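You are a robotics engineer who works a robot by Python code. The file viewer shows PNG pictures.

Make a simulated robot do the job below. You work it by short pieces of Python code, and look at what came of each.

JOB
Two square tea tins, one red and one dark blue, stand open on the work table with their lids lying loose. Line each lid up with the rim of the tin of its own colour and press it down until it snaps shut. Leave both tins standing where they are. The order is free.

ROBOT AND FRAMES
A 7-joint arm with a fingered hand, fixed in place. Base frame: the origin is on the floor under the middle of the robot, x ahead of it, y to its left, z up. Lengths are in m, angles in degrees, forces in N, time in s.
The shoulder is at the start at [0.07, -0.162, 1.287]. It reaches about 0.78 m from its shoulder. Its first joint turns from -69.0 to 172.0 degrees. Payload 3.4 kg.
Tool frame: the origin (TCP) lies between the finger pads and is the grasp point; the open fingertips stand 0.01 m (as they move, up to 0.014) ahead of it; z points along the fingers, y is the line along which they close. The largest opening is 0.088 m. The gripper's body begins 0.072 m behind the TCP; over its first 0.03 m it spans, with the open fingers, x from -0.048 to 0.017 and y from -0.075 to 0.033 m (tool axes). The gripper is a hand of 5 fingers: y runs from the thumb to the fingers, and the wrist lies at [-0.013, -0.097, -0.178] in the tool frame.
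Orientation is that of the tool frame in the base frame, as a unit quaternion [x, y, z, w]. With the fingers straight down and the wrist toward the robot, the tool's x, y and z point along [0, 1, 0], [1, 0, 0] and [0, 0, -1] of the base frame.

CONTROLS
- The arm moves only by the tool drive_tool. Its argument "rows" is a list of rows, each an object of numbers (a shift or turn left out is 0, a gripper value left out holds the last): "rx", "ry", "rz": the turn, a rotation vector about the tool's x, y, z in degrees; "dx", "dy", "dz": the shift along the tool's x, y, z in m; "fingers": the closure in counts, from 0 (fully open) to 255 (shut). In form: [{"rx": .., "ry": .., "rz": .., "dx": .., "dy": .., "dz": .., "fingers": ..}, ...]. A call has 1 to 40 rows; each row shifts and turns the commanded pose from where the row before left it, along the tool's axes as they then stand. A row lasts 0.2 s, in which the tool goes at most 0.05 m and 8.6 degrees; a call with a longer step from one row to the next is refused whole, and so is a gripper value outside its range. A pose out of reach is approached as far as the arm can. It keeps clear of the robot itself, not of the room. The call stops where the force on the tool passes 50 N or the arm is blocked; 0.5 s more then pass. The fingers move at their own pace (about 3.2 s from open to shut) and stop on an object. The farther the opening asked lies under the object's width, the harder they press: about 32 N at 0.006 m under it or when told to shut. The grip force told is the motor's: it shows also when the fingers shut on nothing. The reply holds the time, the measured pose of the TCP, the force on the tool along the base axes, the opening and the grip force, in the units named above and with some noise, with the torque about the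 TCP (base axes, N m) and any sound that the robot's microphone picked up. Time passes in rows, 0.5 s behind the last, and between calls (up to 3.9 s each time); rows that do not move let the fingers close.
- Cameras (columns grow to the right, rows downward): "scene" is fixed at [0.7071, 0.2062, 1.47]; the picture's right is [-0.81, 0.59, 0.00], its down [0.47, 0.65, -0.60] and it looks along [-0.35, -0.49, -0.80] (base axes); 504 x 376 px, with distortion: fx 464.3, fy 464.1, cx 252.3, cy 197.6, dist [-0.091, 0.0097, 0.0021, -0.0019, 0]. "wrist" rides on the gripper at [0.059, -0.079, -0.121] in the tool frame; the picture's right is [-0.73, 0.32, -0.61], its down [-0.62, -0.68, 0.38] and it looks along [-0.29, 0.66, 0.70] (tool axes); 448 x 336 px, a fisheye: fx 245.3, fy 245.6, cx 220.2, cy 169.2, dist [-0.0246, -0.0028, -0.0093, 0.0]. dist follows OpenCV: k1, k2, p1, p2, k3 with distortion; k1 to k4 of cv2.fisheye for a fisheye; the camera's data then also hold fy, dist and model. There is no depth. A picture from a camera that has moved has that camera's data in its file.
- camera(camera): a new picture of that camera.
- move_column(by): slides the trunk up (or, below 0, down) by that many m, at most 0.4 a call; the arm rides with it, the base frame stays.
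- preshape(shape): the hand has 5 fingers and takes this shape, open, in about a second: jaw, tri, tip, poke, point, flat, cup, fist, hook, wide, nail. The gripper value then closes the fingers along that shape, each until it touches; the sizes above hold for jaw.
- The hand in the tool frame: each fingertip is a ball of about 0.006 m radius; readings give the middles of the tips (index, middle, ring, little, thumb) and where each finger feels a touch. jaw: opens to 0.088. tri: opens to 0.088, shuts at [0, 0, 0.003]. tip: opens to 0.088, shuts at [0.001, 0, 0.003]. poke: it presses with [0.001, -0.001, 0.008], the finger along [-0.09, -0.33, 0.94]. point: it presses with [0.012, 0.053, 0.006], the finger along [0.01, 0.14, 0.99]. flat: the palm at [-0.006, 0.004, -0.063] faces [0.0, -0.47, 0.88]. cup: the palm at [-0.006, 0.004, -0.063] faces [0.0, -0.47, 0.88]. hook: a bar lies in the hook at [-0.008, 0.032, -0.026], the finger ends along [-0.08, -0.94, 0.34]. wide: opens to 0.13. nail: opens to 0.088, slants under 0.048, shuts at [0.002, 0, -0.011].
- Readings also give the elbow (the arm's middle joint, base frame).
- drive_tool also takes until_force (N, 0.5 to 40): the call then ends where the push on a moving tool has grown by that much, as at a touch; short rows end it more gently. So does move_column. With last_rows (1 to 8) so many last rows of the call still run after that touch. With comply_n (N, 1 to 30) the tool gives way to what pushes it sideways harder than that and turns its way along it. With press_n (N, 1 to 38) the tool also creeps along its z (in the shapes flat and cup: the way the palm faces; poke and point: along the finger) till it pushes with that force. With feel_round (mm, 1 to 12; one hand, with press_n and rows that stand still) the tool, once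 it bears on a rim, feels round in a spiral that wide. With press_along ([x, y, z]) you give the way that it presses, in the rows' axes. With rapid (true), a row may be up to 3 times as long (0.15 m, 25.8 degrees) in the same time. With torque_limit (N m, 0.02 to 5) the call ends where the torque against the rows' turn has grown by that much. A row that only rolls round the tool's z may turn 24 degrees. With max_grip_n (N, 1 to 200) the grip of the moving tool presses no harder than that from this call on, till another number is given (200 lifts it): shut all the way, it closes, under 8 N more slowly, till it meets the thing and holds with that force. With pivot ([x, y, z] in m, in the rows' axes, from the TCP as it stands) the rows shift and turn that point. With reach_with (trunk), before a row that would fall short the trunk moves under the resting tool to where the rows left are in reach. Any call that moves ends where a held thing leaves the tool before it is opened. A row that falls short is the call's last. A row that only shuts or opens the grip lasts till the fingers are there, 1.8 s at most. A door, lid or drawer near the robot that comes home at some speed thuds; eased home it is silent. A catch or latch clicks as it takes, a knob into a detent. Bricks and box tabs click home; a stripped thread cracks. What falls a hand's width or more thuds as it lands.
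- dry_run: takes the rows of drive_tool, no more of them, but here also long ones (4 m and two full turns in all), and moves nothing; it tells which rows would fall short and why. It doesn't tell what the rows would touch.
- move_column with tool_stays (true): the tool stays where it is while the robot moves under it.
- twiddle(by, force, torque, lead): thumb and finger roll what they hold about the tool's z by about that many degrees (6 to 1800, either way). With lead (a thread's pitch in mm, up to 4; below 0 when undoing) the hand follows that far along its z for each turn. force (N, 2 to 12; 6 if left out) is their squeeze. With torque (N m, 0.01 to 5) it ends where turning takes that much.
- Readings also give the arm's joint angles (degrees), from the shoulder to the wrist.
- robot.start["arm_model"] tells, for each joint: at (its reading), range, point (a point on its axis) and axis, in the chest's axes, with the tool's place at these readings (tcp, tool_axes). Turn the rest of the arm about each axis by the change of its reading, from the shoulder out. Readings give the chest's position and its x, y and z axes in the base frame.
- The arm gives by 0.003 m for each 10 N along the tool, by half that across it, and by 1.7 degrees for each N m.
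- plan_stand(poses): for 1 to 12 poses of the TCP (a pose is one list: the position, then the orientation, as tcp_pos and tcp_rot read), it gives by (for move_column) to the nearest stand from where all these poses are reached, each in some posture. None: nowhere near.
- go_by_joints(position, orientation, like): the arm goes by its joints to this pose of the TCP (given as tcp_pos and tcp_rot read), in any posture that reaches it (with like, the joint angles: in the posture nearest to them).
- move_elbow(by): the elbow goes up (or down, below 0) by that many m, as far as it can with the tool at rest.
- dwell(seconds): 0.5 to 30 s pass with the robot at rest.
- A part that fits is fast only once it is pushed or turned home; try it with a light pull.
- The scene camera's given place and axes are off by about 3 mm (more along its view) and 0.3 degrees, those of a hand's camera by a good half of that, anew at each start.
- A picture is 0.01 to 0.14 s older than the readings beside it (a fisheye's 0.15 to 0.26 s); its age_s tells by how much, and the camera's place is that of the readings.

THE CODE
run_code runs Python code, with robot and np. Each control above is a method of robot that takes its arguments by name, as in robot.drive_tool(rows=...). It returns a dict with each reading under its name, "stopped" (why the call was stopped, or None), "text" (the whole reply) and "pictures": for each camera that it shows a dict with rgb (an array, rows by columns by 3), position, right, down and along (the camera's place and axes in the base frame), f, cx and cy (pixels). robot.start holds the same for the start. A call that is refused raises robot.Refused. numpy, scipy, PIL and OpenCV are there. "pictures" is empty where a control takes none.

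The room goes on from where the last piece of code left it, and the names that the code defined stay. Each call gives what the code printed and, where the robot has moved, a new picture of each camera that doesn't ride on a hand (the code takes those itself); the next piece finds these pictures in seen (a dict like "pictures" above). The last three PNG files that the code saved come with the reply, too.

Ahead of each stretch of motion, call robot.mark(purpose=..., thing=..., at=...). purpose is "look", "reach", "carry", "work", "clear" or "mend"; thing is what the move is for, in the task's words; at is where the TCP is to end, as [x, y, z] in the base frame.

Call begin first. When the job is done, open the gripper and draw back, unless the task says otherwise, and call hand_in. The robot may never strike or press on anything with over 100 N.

Request:
begin()

```text
The code runs in /workdir/runs/start0.
time_s: 0.0
tcp_pos: [0.2671, -0.2908, 0.9403]
tcp_rot: [0.706, 0.708, 0.001, -0.001]
ft_force: [0.0, -1.1, 0.5]
wrist_torque: [-0.01, -0.04, 0.0]
opening: 0.0877
finger_force: 0.1
shape: jaw
fingertips: [[0.0046, 0.049, 0.0015], [-0.0085, 0.0497, 0.0028], [-0.0232, 0.0509, 0.0007], [-0.0353, 0.0483, -0.0162], [0.0002, -0.0502, 0.0015]]
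joint angles: [-65.3, 66.0, 21.4, 142.6, 13.6, -48.4, 58.1]
elbow: [-0.0257, -0.4486, 1.2166]
trunk travel left (down, up): [-0.773, 0.167]
chest position: [-0.0008, -0.0026, 1.2871]
chest axes: [[1.0, -0.0002, 0.0006], [0.0002, 1.0, 0.0022], [-0.0006, -0.0022, 1.0]]
at 0 s; pictures: scene
```

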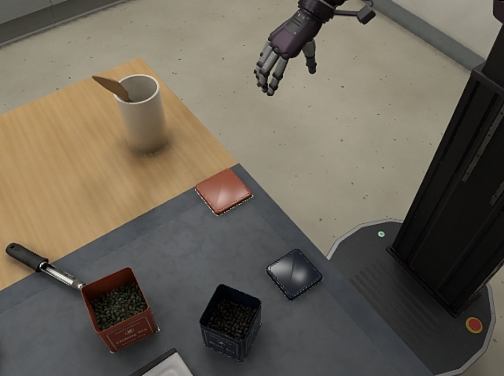

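```python
import numpy as np, cv2, json
from PIL import Image
s=robot.start
for k,v in s.items():
    if k not in('pictures','text'): print(k,':',v)
for k,v in s['pictures'].items():
    print(k,{a:b for a,b in v.items() if a!='rgb'})
r=robot.camera(camera='scene'); print(r['text'])
sc=r['pictures']['scene']
Image.fromarray(sc['rgb']).resize((1512,1128),Image.LANCZOS).save('scene.png')
w=robot.camera(camera='wrist'); print(w['text'])
wp=w['pictures']['wrist']; print({a:b for a,b in wp.items() if a!='rgb'})
Image.fromarray(wp['rgb']).resize((1344,1008),Image.LANCZOS).save('wrist.png')
```

```text
stopped : None
time_s : 0.0
tcp_pos : [0.2671, -0.2908, 0.9403]
tcp_rot : [0.706, 0.708, 0.001, -0.001]
ft_force : [0.0, -1.1, 0.5]
wrist_torque : [-0.01, -0.04, 0.0]
opening : 0.0877
finger_force : 0.1
shape : jaw
fingertips : [[0.0046, 0.049, 0.0015], [-0.0085, 0.0497, 0.0028], [-0.0232, 0.0509, 0.0007], [-0.0353, 0.0483, -0.0162], [0.0002, -0.0502, 0.0015]]
joint angles : [-65.3, 66.0, 21.4, 142.6, 13.6, -48.4, 58.1]
elbow : [-0.0257, -0.4486, 1.2166]
trunk travel left (down, up) : [-0.773, 0.167]
chest position : [-0.0008, -0.0026, 1.2871]
chest axes : [[1.0, -0.0002, 0.0006], [0.0002, 1.0, 0.0022], [-0.0006, -0.0022, 1.0]]
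arm_model : {'at': [-65.3, 65.99, 21.45, 142.59, 13.63, -48.36, 58.08], 'range': [[-66.0, 170.0], [-23.0, 147.0], [-147.0, 147.0], [2.0, 144.0], [-164.0, 164.0], [-81.0, 81.0], [-172.0, 172.0]], 'point': [[0.0707, -0.0923, 0.0002], [0.0707, -0.1588, 0.0003], [0.0365, -0.2435, -0.0152], [-0.0238, -0.4454, -0.0717], [0.0451, -0.4117, -0.1153], [0.1719, -0.299, -0.1677], [0.205, -0.2991, -0.2117]], 'axis': [[0.0, -1.0, 0.0022], [-0.4174, 0.002, 0.9087], [-0.3698, -0.9138, -0.1679], [0.62, -0.3773, 0.688], [0.7141, 0.6346, -0.2956], [0.6791, -0.5256, 0.5124], [0.6014, -0.0018, -0.799]], 'slides': [False, False, False, False, False, False, False], 'tcp': [0.2687, -0.2869, -0.3457], 'tool_axes': [[-0.0019, 1.0, -0.0036], [1.0, 0.0019, -0.0005], [-0.0005, -0.0036, -1.0]]}
scene {'position': array([0.7071, 0.2062, 1.47  ]), 'right': array([-0.8099,  0.5866,  0.    ]), 'down': array([ 0.4685,  0.6468, -0.6019]), 'along': array([-0.353 , -0.4874, -0.7986]), 'f': 464.3, 'cx': 252.3, 'cy': 197.6, 'fy': 464.1, 'dist': array([-0.091 ,  0.0097,  0.0021, -0.0019,  0.    ]), 'model': 'radial', 'age_s': 0.029}
wrist {'position': array([ 0.1887, -0.2327,  1.0607]), 'right': array([ 0.3234, -0.7261,  0.6068]), 'down': array([-0.6805, -0.624 , -0.3841]), 'along': array([ 0.6576, -0.2887, -0.6959]), 'f': 245.3, 'cx': 220.2, 'cy': 169.2, 'fy': 245.6, 'dist': array([-0.0246, -0.0028, -0.0093,  0.    ]), 'model': 'fisheye', 'age_s': 0.233}
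taken
taken
{'position': array([ 0.1887, -0.2327,  1.0607]), 'right': array([ 0.3234, -0.7261,  0.6068]), 'down': array([-0.6805, -0.624 , -0.3841]), 'along': array([ 0.6576, -0.2887, -0.6959]), 'f': 245.3, 'cx': 220.2, 'cy': 169.2, 'fy': 245.6, 'dist': array([-0.0246, -0.0028, -0.0093,  0.    ]), 'model': 'fisheye', 'age_s': 0.233}
at 0 s; pictures: scene.png, wrist.png
```

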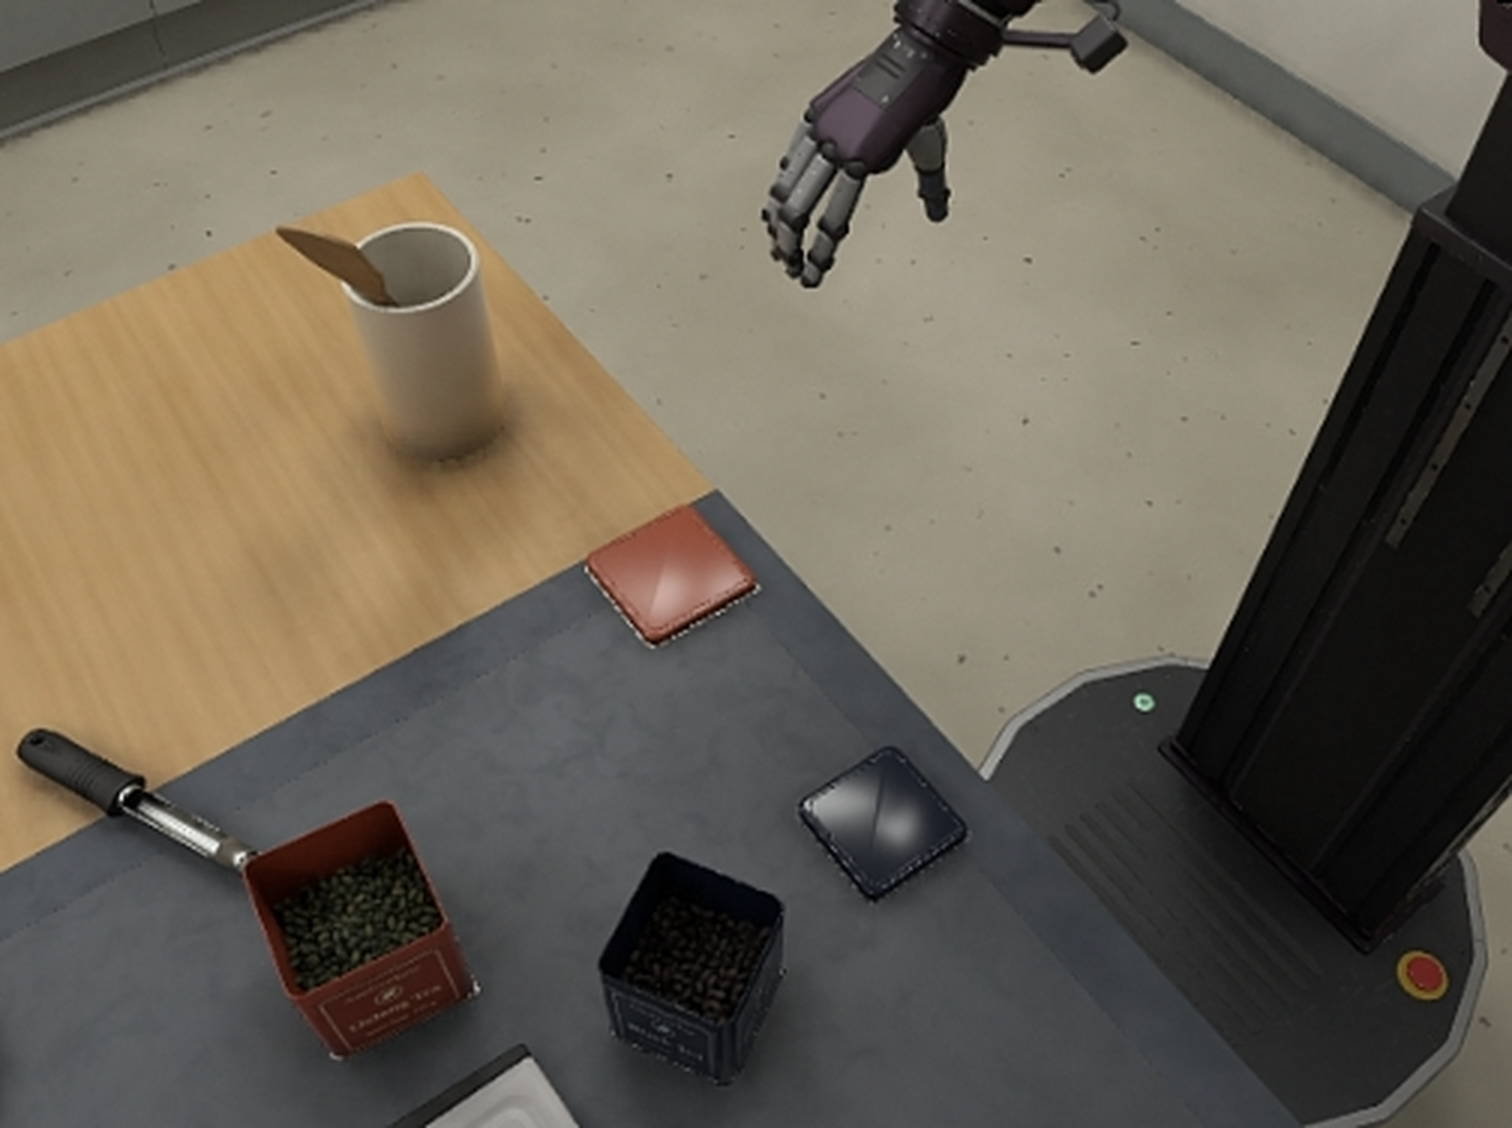

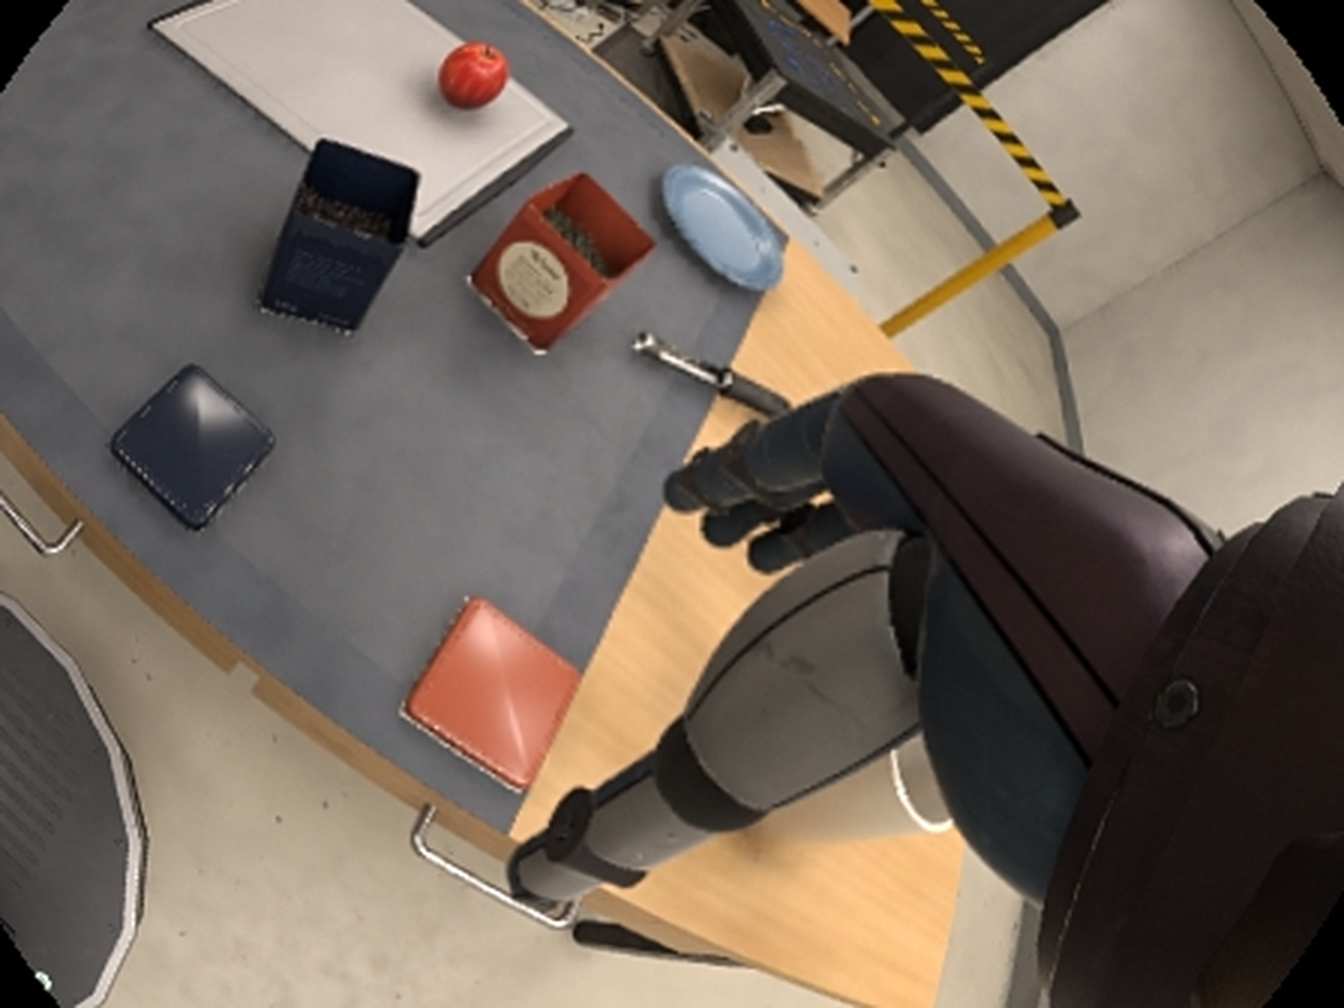

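```python
from scipy.spatial.transform import Rotation as Rot
from scipy.optimize import least_squares
def grab(cam,n=8):
    ps=[robot.camera(camera=cam)['pictures'][cam] for _ in range(n)]
    p=dict(ps[-1]); p['rgb']=np.mean([q['rgb'].astype(float) for q in ps],0)
    for k in('position','right','down','along'): p[k]=np.mean([q[k] for q in ps],0)
    p['sd']=np.std([q['rgb'].astype(float) for q in ps],0).mean()
    return p
def KD(p): return np.array([[p['f'],0,p['cx']],[0,p['fy'],p['cy']],[0,0,1.]]),np.array(p['dist'],float)
def Rc(p):
    M=np.array([p['right'],p['down'],p['along']]); u,s_,v=np.linalg.svd(M); return u@v
def proj(p,X):
    X=np.atleast_2d(X).astype(float); K,D=KD(p); Y=(X-p['position'])@Rc(p).T
    if p['model']=='fisheye':
        r=np.hypot(Y[:,0],Y[:,1]); th=np.arctan2(r,Y[:,2]); td=th*(1+D[0]*th**2+D[1]*th**4+D[2]*th**6+D[3]*th**8)
        return np.c_[K[0,0]*td*Y[:,0]/r+K[0,2],K[1,1]*td*Y[:,1]/r+K[1,2]]
    return cv2.projectPoints(Y,np.zeros(3),np.zeros(3),K,D)[0].reshape(-1,2)
def ray(p,uv):
    K,D=KD(p); uv=np.array(uv,float).reshape(-1,1,2)
    n=(cv2.fisheye.undistortPoints(uv,K,D) if p['model']=='fisheye' else cv2.undistortPoints(uv,K,D)).reshape(-1,2)
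    d=np.c_[n,np.ones(len(n))]@Rc(p); return d/np.linalg.norm(d,axis=1)[:,None]
def onz(p,uv,z):
    d=ray(p,uv); return p['position']+d*((z-p['position'][2])/d[:,2])[:,None]
def tri(*a):
    A=np.zeros((3,3));b=np.zeros(3);L=[]
    for p,uv in a:
        d=ray(p,uv)[0];M=np.eye(3)-np.outer(d,d);A+=M;b+=M@p['position'];L.append((M,p['position']))
    x=np.linalg.solve(A,b); return x,max(np.linalg.norm(M@(x-o)) for M,o in L)
def crop(p,cx,cy,h=40,S=12,gamma=0.7,lines=None,grid=True):
    x0=int(cx-h);y0=int(cy-h)
    M=np.array([[S,0,-(x0-0.5)*S-0.5],[0,S,-(y0-0.5)*S-0.5]],float)
    im=cv2.warpAffine(p['rgb'].astype(np.float32),M,(2*h*S,2*h*S),flags=cv2.INTER_CUBIC)
    im=(np.clip(im/255,0,1)**gamma*255).astype(np.uint8).copy()
    f=lambda uv:(np.array(uv)-[x0-0.5,y0-0.5])*S-0.5
    if grid:
        for u in range((x0//10+1)*10,x0+2*h,10):
            a=int(f([u,0])[0]);cv2.line(im,(a,0),(a,10),(255,255,0),1);cv2.putText(im,str(u),(a-14,24),0,0.45,(255,255,0),1)
            for v in range((y0//10+1)*10,y0+2*h,10): cv2.circle(im,(a,int(f([0,v])[1])),1,(255,255,0),-1)
        for v in range((y0//10+1)*10,y0+2*h,10):
            a=int(f([0,v])[1]);cv2.line(im,(0,a),(10,a),(255,255,0),1);cv2.putText(im,str(v),(12,a+5),0,0.45,(255,255,0),1)
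    for L in (lines or []):
        q=f(proj(p,L)); cv2.polylines(im,[np.round(q*16).astype(np.int32)],False,(0,255,0),1,cv2.LINE_AA,4)
    return im
def save(n,*ims): Image.fromarray(np.hstack(ims)).save(n)
S0=grab('scene',12);W0=grab('wrist',12);print(S0['sd'],W0['sd'])
save('a.png',crop(S0,120,310,48,9),crop(W0,187,88,48,9))
save('b.png',crop(S0,230,322,48,9,0.5),crop(W0,113,80,48,9,0.5))
Image.fromarray(np.vstack([np.hstack([crop(S0,224,192,36,9),crop(W0,165,231,36,9)]),np.hstack([crop(S0,294,274,36,9,.5),crop(W0,64,149,36,9,.5)])])).save('c.png')
```

```text
0.7160894983481805 5.101736721073413
at 0 s; pictures: a.png, b.png, c.png
```

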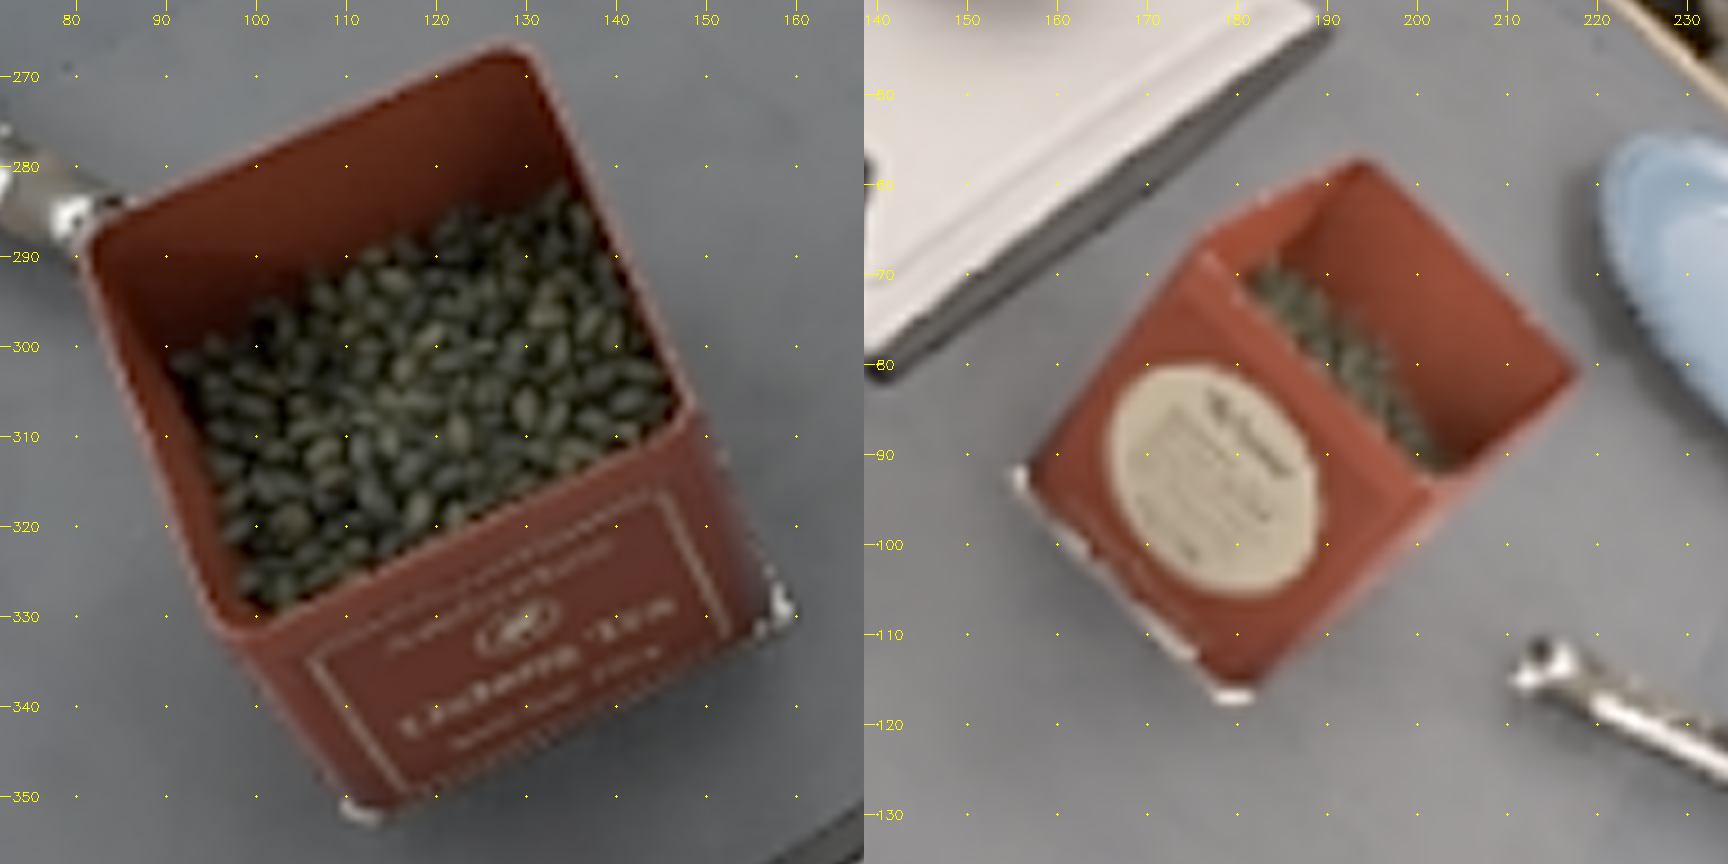

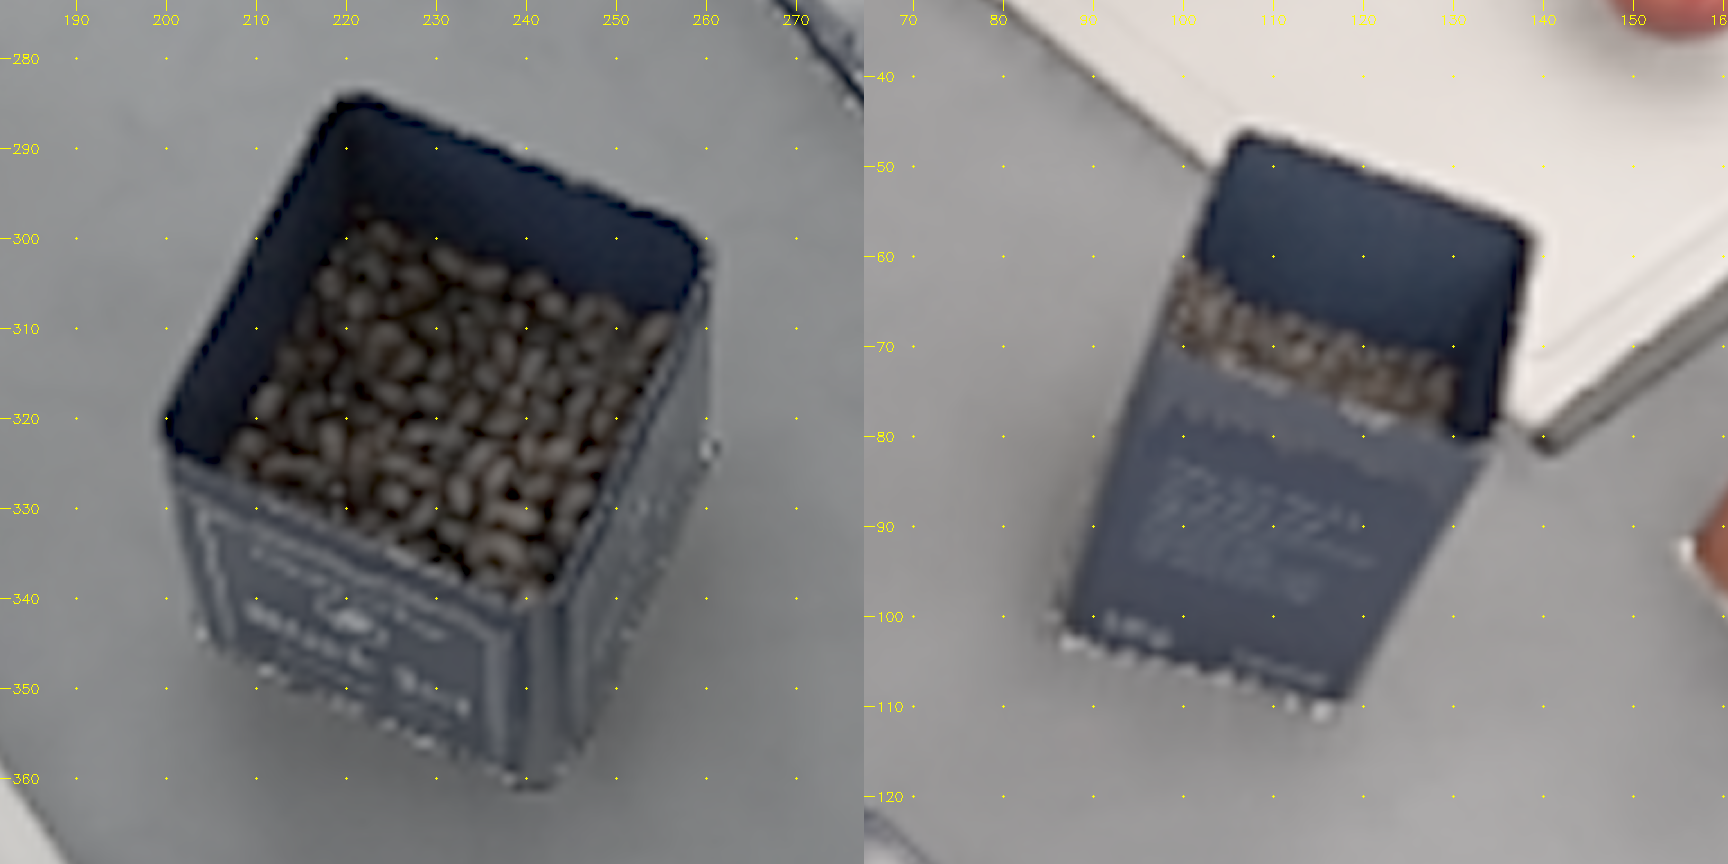

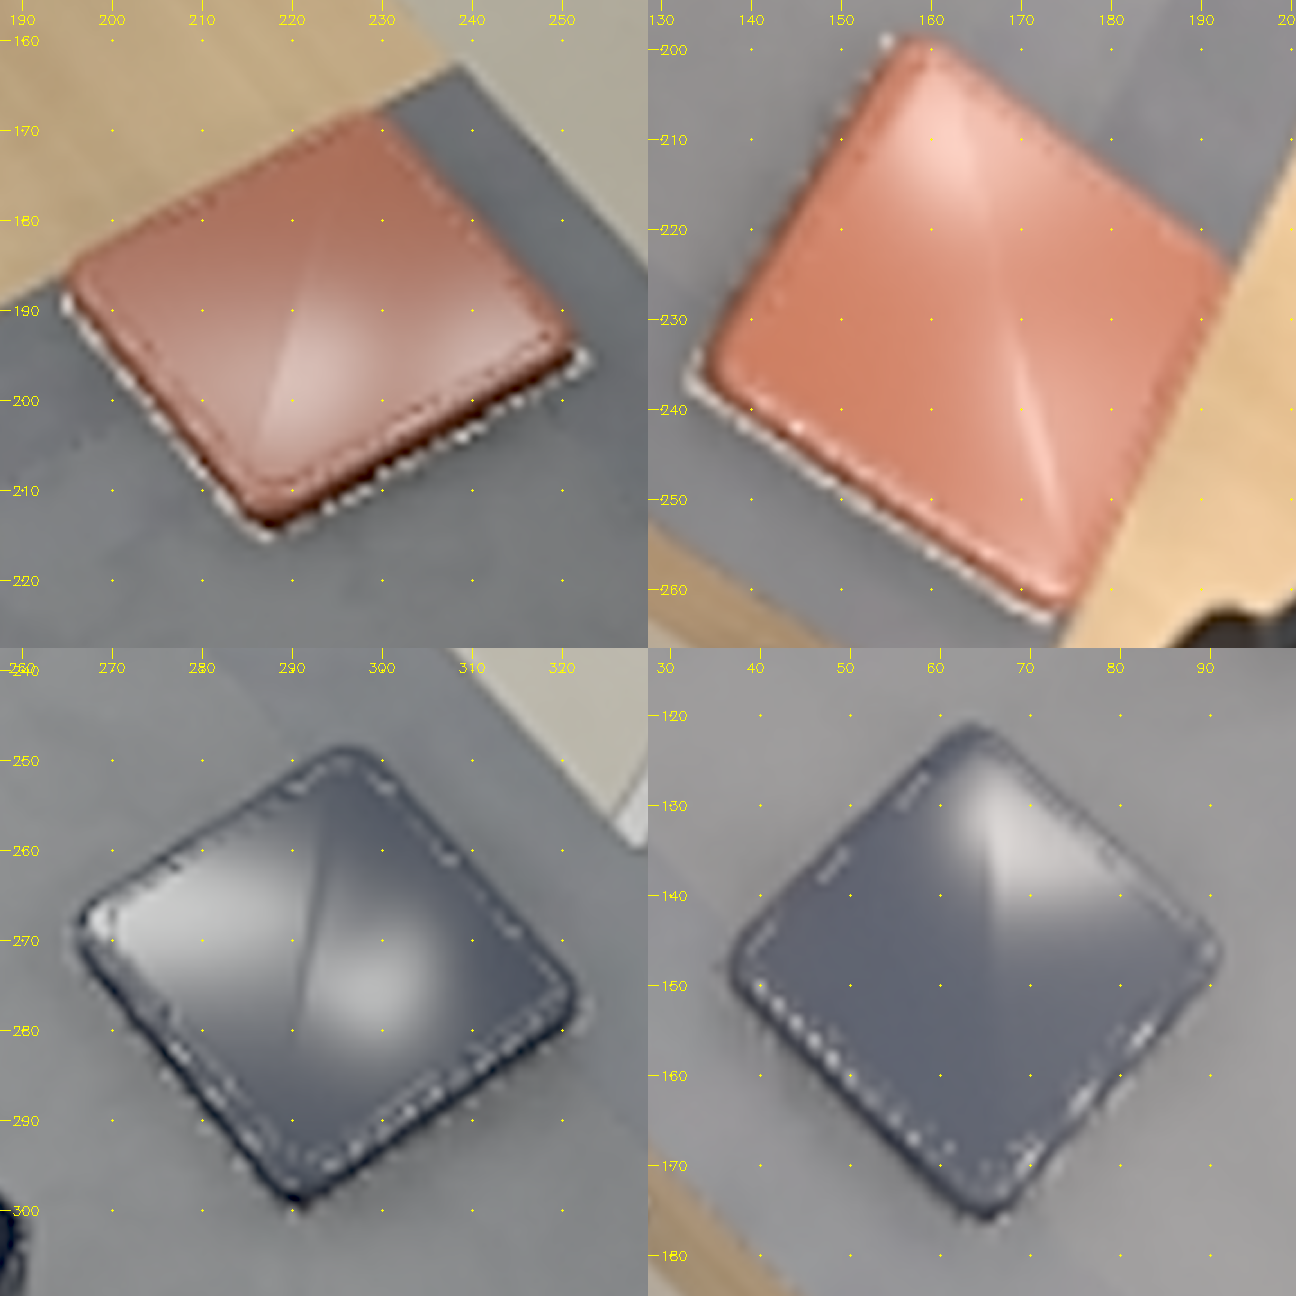

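```python
np.set_printoptions(precision=4,suppress=True,linewidth=150)
C={'rt':[((81.5,287.5),(217.5,81)),((129,267),(203,93)),((148,308),(176,67)),((97.5,331.5),(194,57.5))],
'bt':[((220,284.5),(133.5,81)),((259.5,300.5),(97.5,70)),((241.5,341),(106.5,46.5)),((200,323),(138.5,57.5))],
'rl':[((195.5,185),(193,224)),((229,167.5),(175,261.5)),((251,192.5),(136,235.5)),((217,211),(158.5,199))],
'bl':[((266.5,267.5),(90.5,146)),((296.5,248.5),(65.5,174.5)),((321.5,275.5),(37.5,147)),((290.5,297),(63.5,121.5))],
'mat':[((238.5,162.7),(170,278))]}
for k,v in C.items():
    P=[]
    for a,b in v:
        x,e=tri((S0,a),(W0,b));P.append(x);print(k,x,round(e,4))
    P=np.array(P);d=np.roll(P,-1,0)-P;print(' c',P.mean(0),np.linalg.norm(d,axis=1),np.degrees(np.arctan2(d[:,1],d[:,0]))%90)
```

```text
rt [ 0.7393 -0.262   0.7247] 0.0025
rt [ 0.6518 -0.2515  0.7261] 0.0001
rt [ 0.6616 -0.1623  0.7238] 0.0003
rt [ 0.7509 -0.1729  0.7228] 0.0015
 c [ 0.7009 -0.2122  0.7244] [0.0882 0.0898 0.0899 0.0899] [83.1948 83.6912 83.2631 82.5872]
bt [ 0.536  -0.1278  0.7223] 0.0002
bt [ 0.497  -0.0619  0.7215] 0.0004
bt [ 0.564  -0.022   0.7206] 0.0003
bt [ 0.6029 -0.0887  0.7206] 0.0005
 c [ 0.55   -0.0751  0.7213] [0.0766 0.078  0.0772 0.0775] [30.6269 30.7519 30.2543 30.2948]
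rl [ 0.4222 -0.4084  0.6346] 0.0013
rl [ 0.33   -0.4076  0.6347] 0.0007
rl [ 0.3306 -0.3173  0.6329] 0.0009
rl [ 0.4216 -0.3188  0.6331] 0.0014
 c [ 0.3761 -0.363   0.6338] [0.0922 0.0903 0.091  0.0896] [89.5216 89.6117 89.0417  0.3454]
bl [ 0.417  -0.1449  0.6303] 0.0
bl [ 0.3385 -0.145   0.6282] 0.0003
bl [ 0.3386 -0.0659  0.6296] 0.001
bl [ 0.4176 -0.0657  0.6287] 0.0
 c [ 0.3779 -0.1054  0.6292] [0.0786 0.0791 0.079  0.0793] [ 0.0505 89.9162  0.1532 89.5796]
mat [ 0.2979 -0.4164  0.6234] 0.0004
 c [ 0.2979 -0.4164  0.6234] [0.] [0.]
at 0 s; pictures: none, as the robot has not moved
```

```python
R0=np.array([[0,1,0],[1,0,0],[0,0,-1.]]).T
def Ryaw(deg): return Rot.from_euler('z',deg,degrees=True).as_matrix()@R0
def pose(p,yaw): return list(map(float,p))+list(map(float,Rot.from_matrix(Ryaw(yaw)).as_quat()))
P=[pose([0.376,-0.363,0.63],0),pose([0.701,-0.212,0.72],-6.8),pose([0.701,-0.212,0.78],-6.8),pose([0.378,-0.105,0.63],0),pose([0.378,-0.105,0.76],0),pose([0.55,-0.075,0.715],30.5),pose([0.55,-0.075,0.80],30.5)]
print(robot.plan_stand(poses=P)['text'])
print('mug',onz(S0,[(148,142)],0.622))
am=s['arm_model']
def fk(q,chest_z):
    T=np.eye(4);pts=[]
    for i in range(7):
        ax=np.array(am['axis'][i]);ax/=np.linalg.norm(ax);pt=np.array(am['point'][i])
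        pts.append((T@np.r_[pt,1])[:3])
        Ri=Rot.from_rotvec(ax*np.radians(q[i]-am['at'][i])).as_matrix();Ti=np.eye(4);Ti[:3,:3]=Ri;Ti[:3,3]=pt-Ri@pt;T=T@Ti
    o=np.array([0,-0.002,chest_z])
    return (T@np.r_[am['tcp'],1])[:3]+o,T[:3,:3]@np.array(am['tool_axes']).T,np.array(pts)+o
lo,hi=np.array(am['range']).T
def ik(p,R,cz,q0):
    def f(q):
        a,b,_=fk(q,cz);return np.r_[(a-p)*1000,Rot.from_matrix(b@R.T).as_rotvec()*300,(q-q0)*0.003,(q-(lo+hi)/2)/(hi-lo)*1.0]
    r=least_squares(f,np.clip(q0,lo+.1,hi-.1),bounds=(lo,hi));return r.x,np.linalg.norm(r.fun[:6])
for by in(-0.18,-0.22,-0.26,-0.30):
    print(by);q=np.array(am['at'])
    for p in P:
        q,e=ik(np.array(p[:3]),Rot.from_quat(p[3:]).as_matrix(),1.287+by,q);print('  ',np.round(p[:3],3),q.round(0),round(e,1),fk(q,1.287+by)[2][3])
```

```text
by: None
mug [[ 0.4423 -0.6089  0.622 ]]
-0.18
   [ 0.376 -0.363  0.63 ] [-12.  61. -24.  97.  28. -28.  38.] 0.0 [ 0.0632 -0.427   0.9482]
   [ 0.701 -0.212  0.72 ] [ 63.   7. -19.  12.  17. -37.   6.] 1.7 [ 0.3581 -0.189   0.994 ]
   [ 0.701 -0.212  0.78 ] [ 59.  15. -31.  40.  24. -56.  16.] 0.0 [ 0.3414 -0.2276  0.9713]
   [ 0.378 -0.105  0.63 ] [ -1.  29. -40. 112.  -7. -66.  50.] 0.0 [ 0.0875 -0.2938  0.8276]
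   [ 0.378 -0.105  0.76 ] [  75.   45. -118.  135.   17.  -81.  108.] 0.0 [ 0.2953 -0.3617  1.0335]
   [ 0.55  -0.075  0.715] [ 60.  36. -87.  86.  46. -41.  34.] 0.0 [ 0.3032 -0.3179  0.9749]
   [ 0.55  -0.075  0.8  ] [ 63.  39. -77.  97.  51. -55.  31.] 0.0 [ 0.3033 -0.3345  0.9978]
-0.22
   [ 0.376 -0.363  0.63 ] [-16.  68. -20. 104.  30. -32.  43.] 0.0 [ 0.0618 -0.4431  0.939 ]
   [ 0.701 -0.212  0.72 ] [ 59.  15. -34.  35.  27. -51.  16.] 0.0 [ 0.3432 -0.2231  0.9328]
   [ 0.701 -0.212  0.78 ] [ 62.  20. -41.  47.  32. -62.  22.] 0.0 [ 0.3434 -0.2495  0.9489]
   [ 0.378 -0.105  0.63 ] [  5.  35. -46. 120.  -3. -74.  56.] 0.0 [ 0.1137 -0.3199  0.8045]
   [ 0.378 -0.105  0.76 ] [  88.   43. -124.  140.   24.  -81.  113.] 0.0 [ 0.3105 -0.3562  1.0434]
   [ 0.55  -0.075  0.715] [ 66.  38. -90.  92.  49. -44.  37.] 0.0 [ 0.31   -0.3286  0.9633]
   [ 0.55  -0.075  0.8  ] [ 70.  41. -79. 100.  56. -58.  33.] 0.0 [ 0.3097 -0.3406  0.9848]
-0.26
   [ 0.376 -0.363  0.63 ] [-66. 115.   0. 112. -24. -29. 137.] 4.3 [ 0.2028 -0.4401  1.0554]
   [ 0.701 -0.212  0.72 ] [-66. 147.  28.  84.  65. -21.  83.] 100.8 [ 0.3243 -0.3177  1.1128]
   [ 0.701 -0.212  0.78 ] [-66. 147.  34.  79.  79. -27.  67.] 68.5 [ 0.325  -0.3154  1.1149]
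   [ 0.378 -0.105  0.63 ] [-66. 147.  17. 136.  11. -50. 139.] 95.6 [ 0.3227 -0.3219  1.1098]
   [ 0.378 -0.105  0.76 ] [-66. 147.  36. 144.  30. -69. 129.] 6.3 [ 0.3252 -0.3148  1.1155]
   [ 0.55  -0.075  0.715] [-66. 147.  33. 107.  38. -18.  86.] 58.2 [ 0.3249 -0.3159  1.1144]
   [ 0.55  -0.075  0.8  ] [-66. 147.  45. 103.  69. -27.  56.] 6.9 [ 0.3257 -0.3119  1.1189]
-0.3
   [ 0.376 -0.363  0.63 ] [-48.  93.   5. 117.  21. -28.  74.] 0.0 [ 0.1038 -0.4692  0.9795]
   [ 0.701 -0.212  0.72 ] [-66. 147.  32.  81.  75. -24.  72.] 78.4 [ 0.3248 -0.3162  1.0741]
   [ 0.701 -0.212  0.78 ] [-66. 147.  40.  75.  86. -32.  58.] 51.5 [ 0.3254 -0.3136  1.0769]
   [ 0.378 -0.105  0.63 ] [-66. 147.  21. 138.  15. -55. 136.] 65.2 [ 0.3234 -0.3203  1.0709]
   [ 0.378 -0.105  0.76 ] [-59. 147.  39. 144.  41. -66. 124.] 12.9 [ 0.3124 -0.3137  1.1076]
   [ 0.55  -0.075  0.715] [-66. 147.  38. 105.  53. -21.  71.] 32.1 [ 0.3253 -0.3141  1.0762]
   [ 0.55  -0.075  0.8  ] [-62. 147.  47. 102.  79. -30.  47.] 0.0 [ 0.3189 -0.3112  1.097 ]
at 0 s; pictures: scene
```

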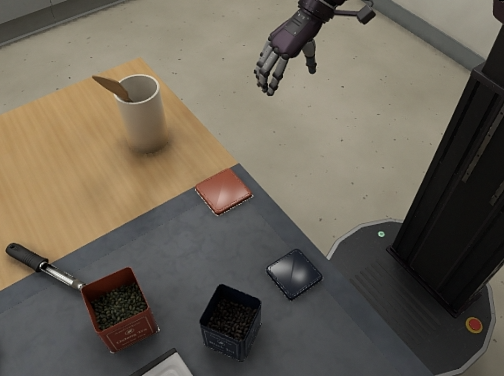

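```python
for p in P: print(np.round(p[:3],3),robot.plan_stand(poses=[p])['text'])
print('red',robot.plan_stand(poses=P[:3])['text'])
print('blue',robot.plan_stand(poses=P[3:])['text'])
for y0,y1 in((90,30.5),(0,30.5),(90,120.5),(0,-59.5)):
    Q=[pose([0.378,-0.105,0.63],y0),pose([0.385,-0.105,0.68],y0),pose([0.45,-0.09,0.76],(y0+y1)/2),pose([0.55,-0.075,0.715],y1),pose([0.55,-0.075,0.78],y1)]
    print(y0,y1,robot.plan_stand(poses=Q)['text'],robot.plan_stand(poses=Q+P[:3])['text'])
    q=np.array([59,15,-34,35,27,-51,16.])
    for p in Q:
        q,e=ik(np.array(p[:3]),Rot.from_quat(p[3:]).as_matrix(),1.287-0.22,q);print('  ',np.round(p[:3],3),q.round(0),round(e,1),fk(q,1.287-.22)[2][3])
```

```text
[ 0.376 -0.363  0.63 ] by: -0.2
[ 0.701 -0.212  0.72 ] by: -0.4
[ 0.701 -0.212  0.78 ] by: -0.3
[ 0.378 -0.105  0.63 ] by: -0.1
[ 0.378 -0.105  0.76 ] by: 0.0
[ 0.55  -0.075  0.715] by: -0.2
[ 0.55  -0.075  0.8  ] by: -0.1
red by: -0.3
blue by: -0.2
90 30.5 by: -0.2 by: -0.3
   [ 0.378 -0.105  0.63 ] [ 36.  48. -68.  99.  84. -50. -56.] 0.0 [ 0.2105 -0.3742  0.8908]
   [ 0.385 -0.105  0.68 ] [ 45.  52. -73. 106.  87. -51. -50.] 0.0 [ 0.2251 -0.3886  0.9241]
   [ 0.45 -0.09  0.76] [ 55.  52. -72. 112.  69. -52.  -3.] 0.0 [ 0.251  -0.3866  0.9544]
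   [ 0.55  -0.075  0.715] [ 54.  36. -70.  92.  46. -53.  26.] 0.0 [ 0.2902 -0.3219  0.9186]
   [ 0.55  -0.075  0.78 ] [ 63.  39. -73.  98.  52. -59.  29.] 0.0 [ 0.3028 -0.3351  0.9577]
0 30.5 by: -0.2 by: -0.3
   [ 0.378 -0.105  0.63 ] [  3.  33. -43. 120.  -3. -74.  53.] 0.0 [ 0.1047 -0.3118  0.7985]
   [ 0.385 -0.105  0.68 ] [ 40.  47. -83. 128.   8. -81.  84.] 0.0 [ 0.2216 -0.369   0.8938]
   [ 0.45 -0.09  0.76] [ 52.  47. -72. 125.  31. -75.  60.] 0.0 [ 0.2564 -0.3689  0.9314]
   [ 0.55  -0.075  0.715] [ 55.  37. -73.  92.  46. -52.  27.] 0.0 [ 0.2926 -0.3234  0.9239]
   [ 0.55  -0.075  0.78 ] [ 63.  39. -73.  98.  52. -59.  30.] 0.0 [ 0.3033 -0.3355  0.9594]
90 120.5 by: None by: None
   [ 0.378 -0.105  0.63 ] [ 36.  48. -68.  99.  84. -50. -56.] 0.0 [ 0.2105 -0.3742  0.8908]
   [ 0.385 -0.105  0.68 ] [ 45.  52. -73. 106.  87. -51. -50.] 0.0 [ 0.2251 -0.3886  0.9241]
   [ 0.45 -0.09  0.76] [ 61.  43. -73.  92. 103. -70. -65.] 0.0 [ 0.2896 -0.3515  0.9579]
   [ 0.55  -0.075  0.715] [  76.   11. -106.   28.  136.  -81. -114.] 0.0 [ 0.3672 -0.1957  0.9829]
   [ 0.55  -0.075  0.78 ] [  83.   19. -103.   44.  134.  -81. -104.] 0.0 [ 0.3692 -0.2334  1.0238]
0 -59.5 by: -0.3 by: -0.3
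   [ 0.378 -0.105  0.63 ] [  3.  33. -43. 120.  -3. -74.  53.] 0.0 [ 0.1047 -0.3118  0.7985]
   [ 0.385 -0.105  0.68 ] [ 40.  47. -83. 128.   8. -81.  84.] 0.0 [ 0.2216 -0.369   0.8938]
   [ 0.45 -0.09  0.76] [  99.   24. -130.  121.   49.  -81.  139.] 0.0 [ 0.3619 -0.2646  1.093 ]
   [ 0.55  -0.075  0.715] [  87.    9. -124.   77.   67.  -81.  138.] 0.0 [ 0.3785 -0.1864  1.0377]
   [ 0.55  -0.075  0.78 ] [  99.    9. -128.   84.   76.  -81.  138.] 0.0 [ 0.3781 -0.189   1.0989]
at 0 s; pictures: scene
```

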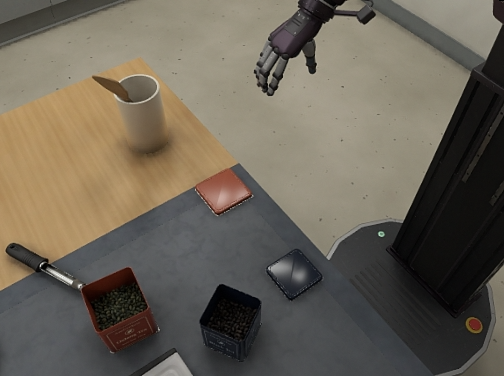

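```python
from scipy.interpolate import CubicSpline
from scipy.spatial.transform import Slerp
last=robot.start
def cur(): return np.array(last['tcp_pos']),Rot.from_quat(last['tcp_rot']).as_matrix()
def rows_from(poses,start=None,fingers=None):
    p,R=start or cur();rows=[]
    for i,(p2,R2) in enumerate(poses):
        d=R.T@(p2-p);rv=Rot.from_matrix(R.T@R2).as_rotvec(degrees=True)
        row=dict(dx=float(d[0]),dy=float(d[1]),dz=float(d[2]),rx=float(rv[0]),ry=float(rv[1]),rz=float(rv[2]))
        if fingers is not None: row['fingers']=int(fingers[i] if hasattr(fingers,'__len__') else fingers)
        rows.append(row);p,R=p2,R2
    return rows
from math import comb
def bez(ctrl,R1,n,start=None,r0=0.,r1=1.):
    p0,Ra=start or cur();c=np.array([p0]+[np.array(x,float) for x in ctrl]);m=len(c)-1
    t=np.linspace(0,1,400);B=sum(comb(m,i)*((1-t)**(m-i)*t**i)[:,None]*c[i] for i in range(m+1))
    L=np.r_[0,np.cumsum(np.linalg.norm(np.diff(B,axis=0),axis=1))];L/=max(L[-1],1e-9)
    u=np.arange(1,n+1)/n;u=u*u*(3-2*u);sl=Slerp([0,1],Rot.from_matrix([Ra,R1]))
    return [(np.array([np.interp(a,L,B[:,k]) for k in range(3)]),sl(np.clip((a-r0)/(r1-r0),0,1)).as_matrix()) for a in u]
def do(fn,quiet=False,**k):
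    global last
    last=fn(**k)
    if not quiet: print(last['text']);print('--')
    return last
views=[('S0',S0,s),('W0',W0,s)]
def snap(name,cam='wrist',n=10):
    p=grab(cam,n);views.append((name,p,last));globals()[name]=p;return p
robot.mark(purpose='reach',thing='red lid',at=[0.376,-0.361,0.631])
do(robot.preshape,shape='wide')
do(robot.drive_tool,rows=rows_from(bez([[0.376,-0.360,0.94]],Ryaw(-0.4),6)))
snap('W1')
do(robot.move_column,by=-0.26)
snap('W2');snap('S2','scene')
def big(p,S=3,g=1.): return (np.clip(cv2.resize(p['rgb'].astype(np.float32),None,fx=S,fy=S,interpolation=cv2.INTER_CUBIC)/255,0,1)**g*255).astype(np.uint8)
save('a.png',big(W1));save('b.png',big(W2));save('c.png',crop(S2,224,165,70,7))
```

```text
time_s: 0.9
tcp_pos: [0.267, -0.291, 0.9403]
tcp_rot: [0.706, 0.708, 0.002, -0.001]
ft_force: [-1.0, 0.0, -0.3]
wrist_torque: [0.0, 0.03, 0.0]
opening: 0.1262
finger_force: 0.0
shape: wide
fingertips: [[0.0045, 0.0705, -0.0109], [-0.0093, 0.0703, -0.0103], [-0.0228, 0.0689, -0.0125], [-0.0381, 0.0645, -0.0306], [-0.0014, -0.0698, -0.0118]]
joint angles: [-65.5, 65.9, 21.6, 142.5, 13.7, -48.2, 58.0]
elbow: [-0.0257, -0.4486, 1.2166]
trunk travel left (down, up): [-0.773, 0.167]
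chest position: [-0.0008, -0.0026, 1.2871]
chest axes: [[1.0, 0.0, 0.0006], [0.0, 1.0, 0.0022], [-0.0006, -0.0022, 1.0]]
--
time_s: 3.4
tcp_pos: [0.3765, -0.3589, 0.9399]
tcp_rot: [0.709, 0.705, -0.003, 0.0]
ft_force: [-0.9, 0.7, 0.0]
wrist_torque: [0.04, 0.06, 0.04]
opening: 0.1293
finger_force: 0.1
shape: wide
fingertips: [[0.0053, 0.0701, -0.0127], [-0.0094, 0.0709, -0.0111], [-0.0232, 0.0703, -0.0145], [-0.0381, 0.0645, -0.0306], [0.0001, -0.0706, -0.0133]]
joint angles: [-35.3, 80.3, 4.1, 119.4, 35.8, -38.9, 50.0]
elbow: [0.065, -0.4642, 1.2278]
joints allow a turn about the tool's z of: [40.0, -10.0]
trunk travel left (down, up): [-0.773, 0.167]
chest position: [0.0001, -0.0027, 1.2874]
chest axes: [[1.0, 0.0, 0.0001], [0.0, 1.0, 0.0024], [-0.0001, -0.0024, 1.0]]
--
time_s: 7.4
tcp_pos: [0.3773, -0.3592, 0.6799]
tcp_rot: [0.709, 0.705, -0.004, 0.002]
ft_force: [-0.3, 0.3, -0.5]
wrist_torque: [0.0, -0.04, 0.02]
opening: 0.1293
finger_force: 0.0
shape: wide
fingertips: [[0.0053, 0.0701, -0.0127], [-0.0094, 0.0709, -0.0111], [-0.0232, 0.0703, -0.0145], [-0.0381, 0.0645, -0.0306], [0.0001, -0.0706, -0.0133]]
joint angles: [-35.4, 80.7, 4.0, 119.2, 35.8, -38.6, 50.3]
elbow: [0.0635, -0.4644, 0.9694]
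trunk travel left (down, up): [-0.513, 0.427]
chest position: [-0.0008, -0.0029, 1.0268]
chest axes: [[1.0, 0.0, 0.0001], [0.0, 1.0, 0.0023], [-0.0001, -0.0023, 1.0]]
--
at 7 s; pictures: scene, a.png, b.png, c.png
```

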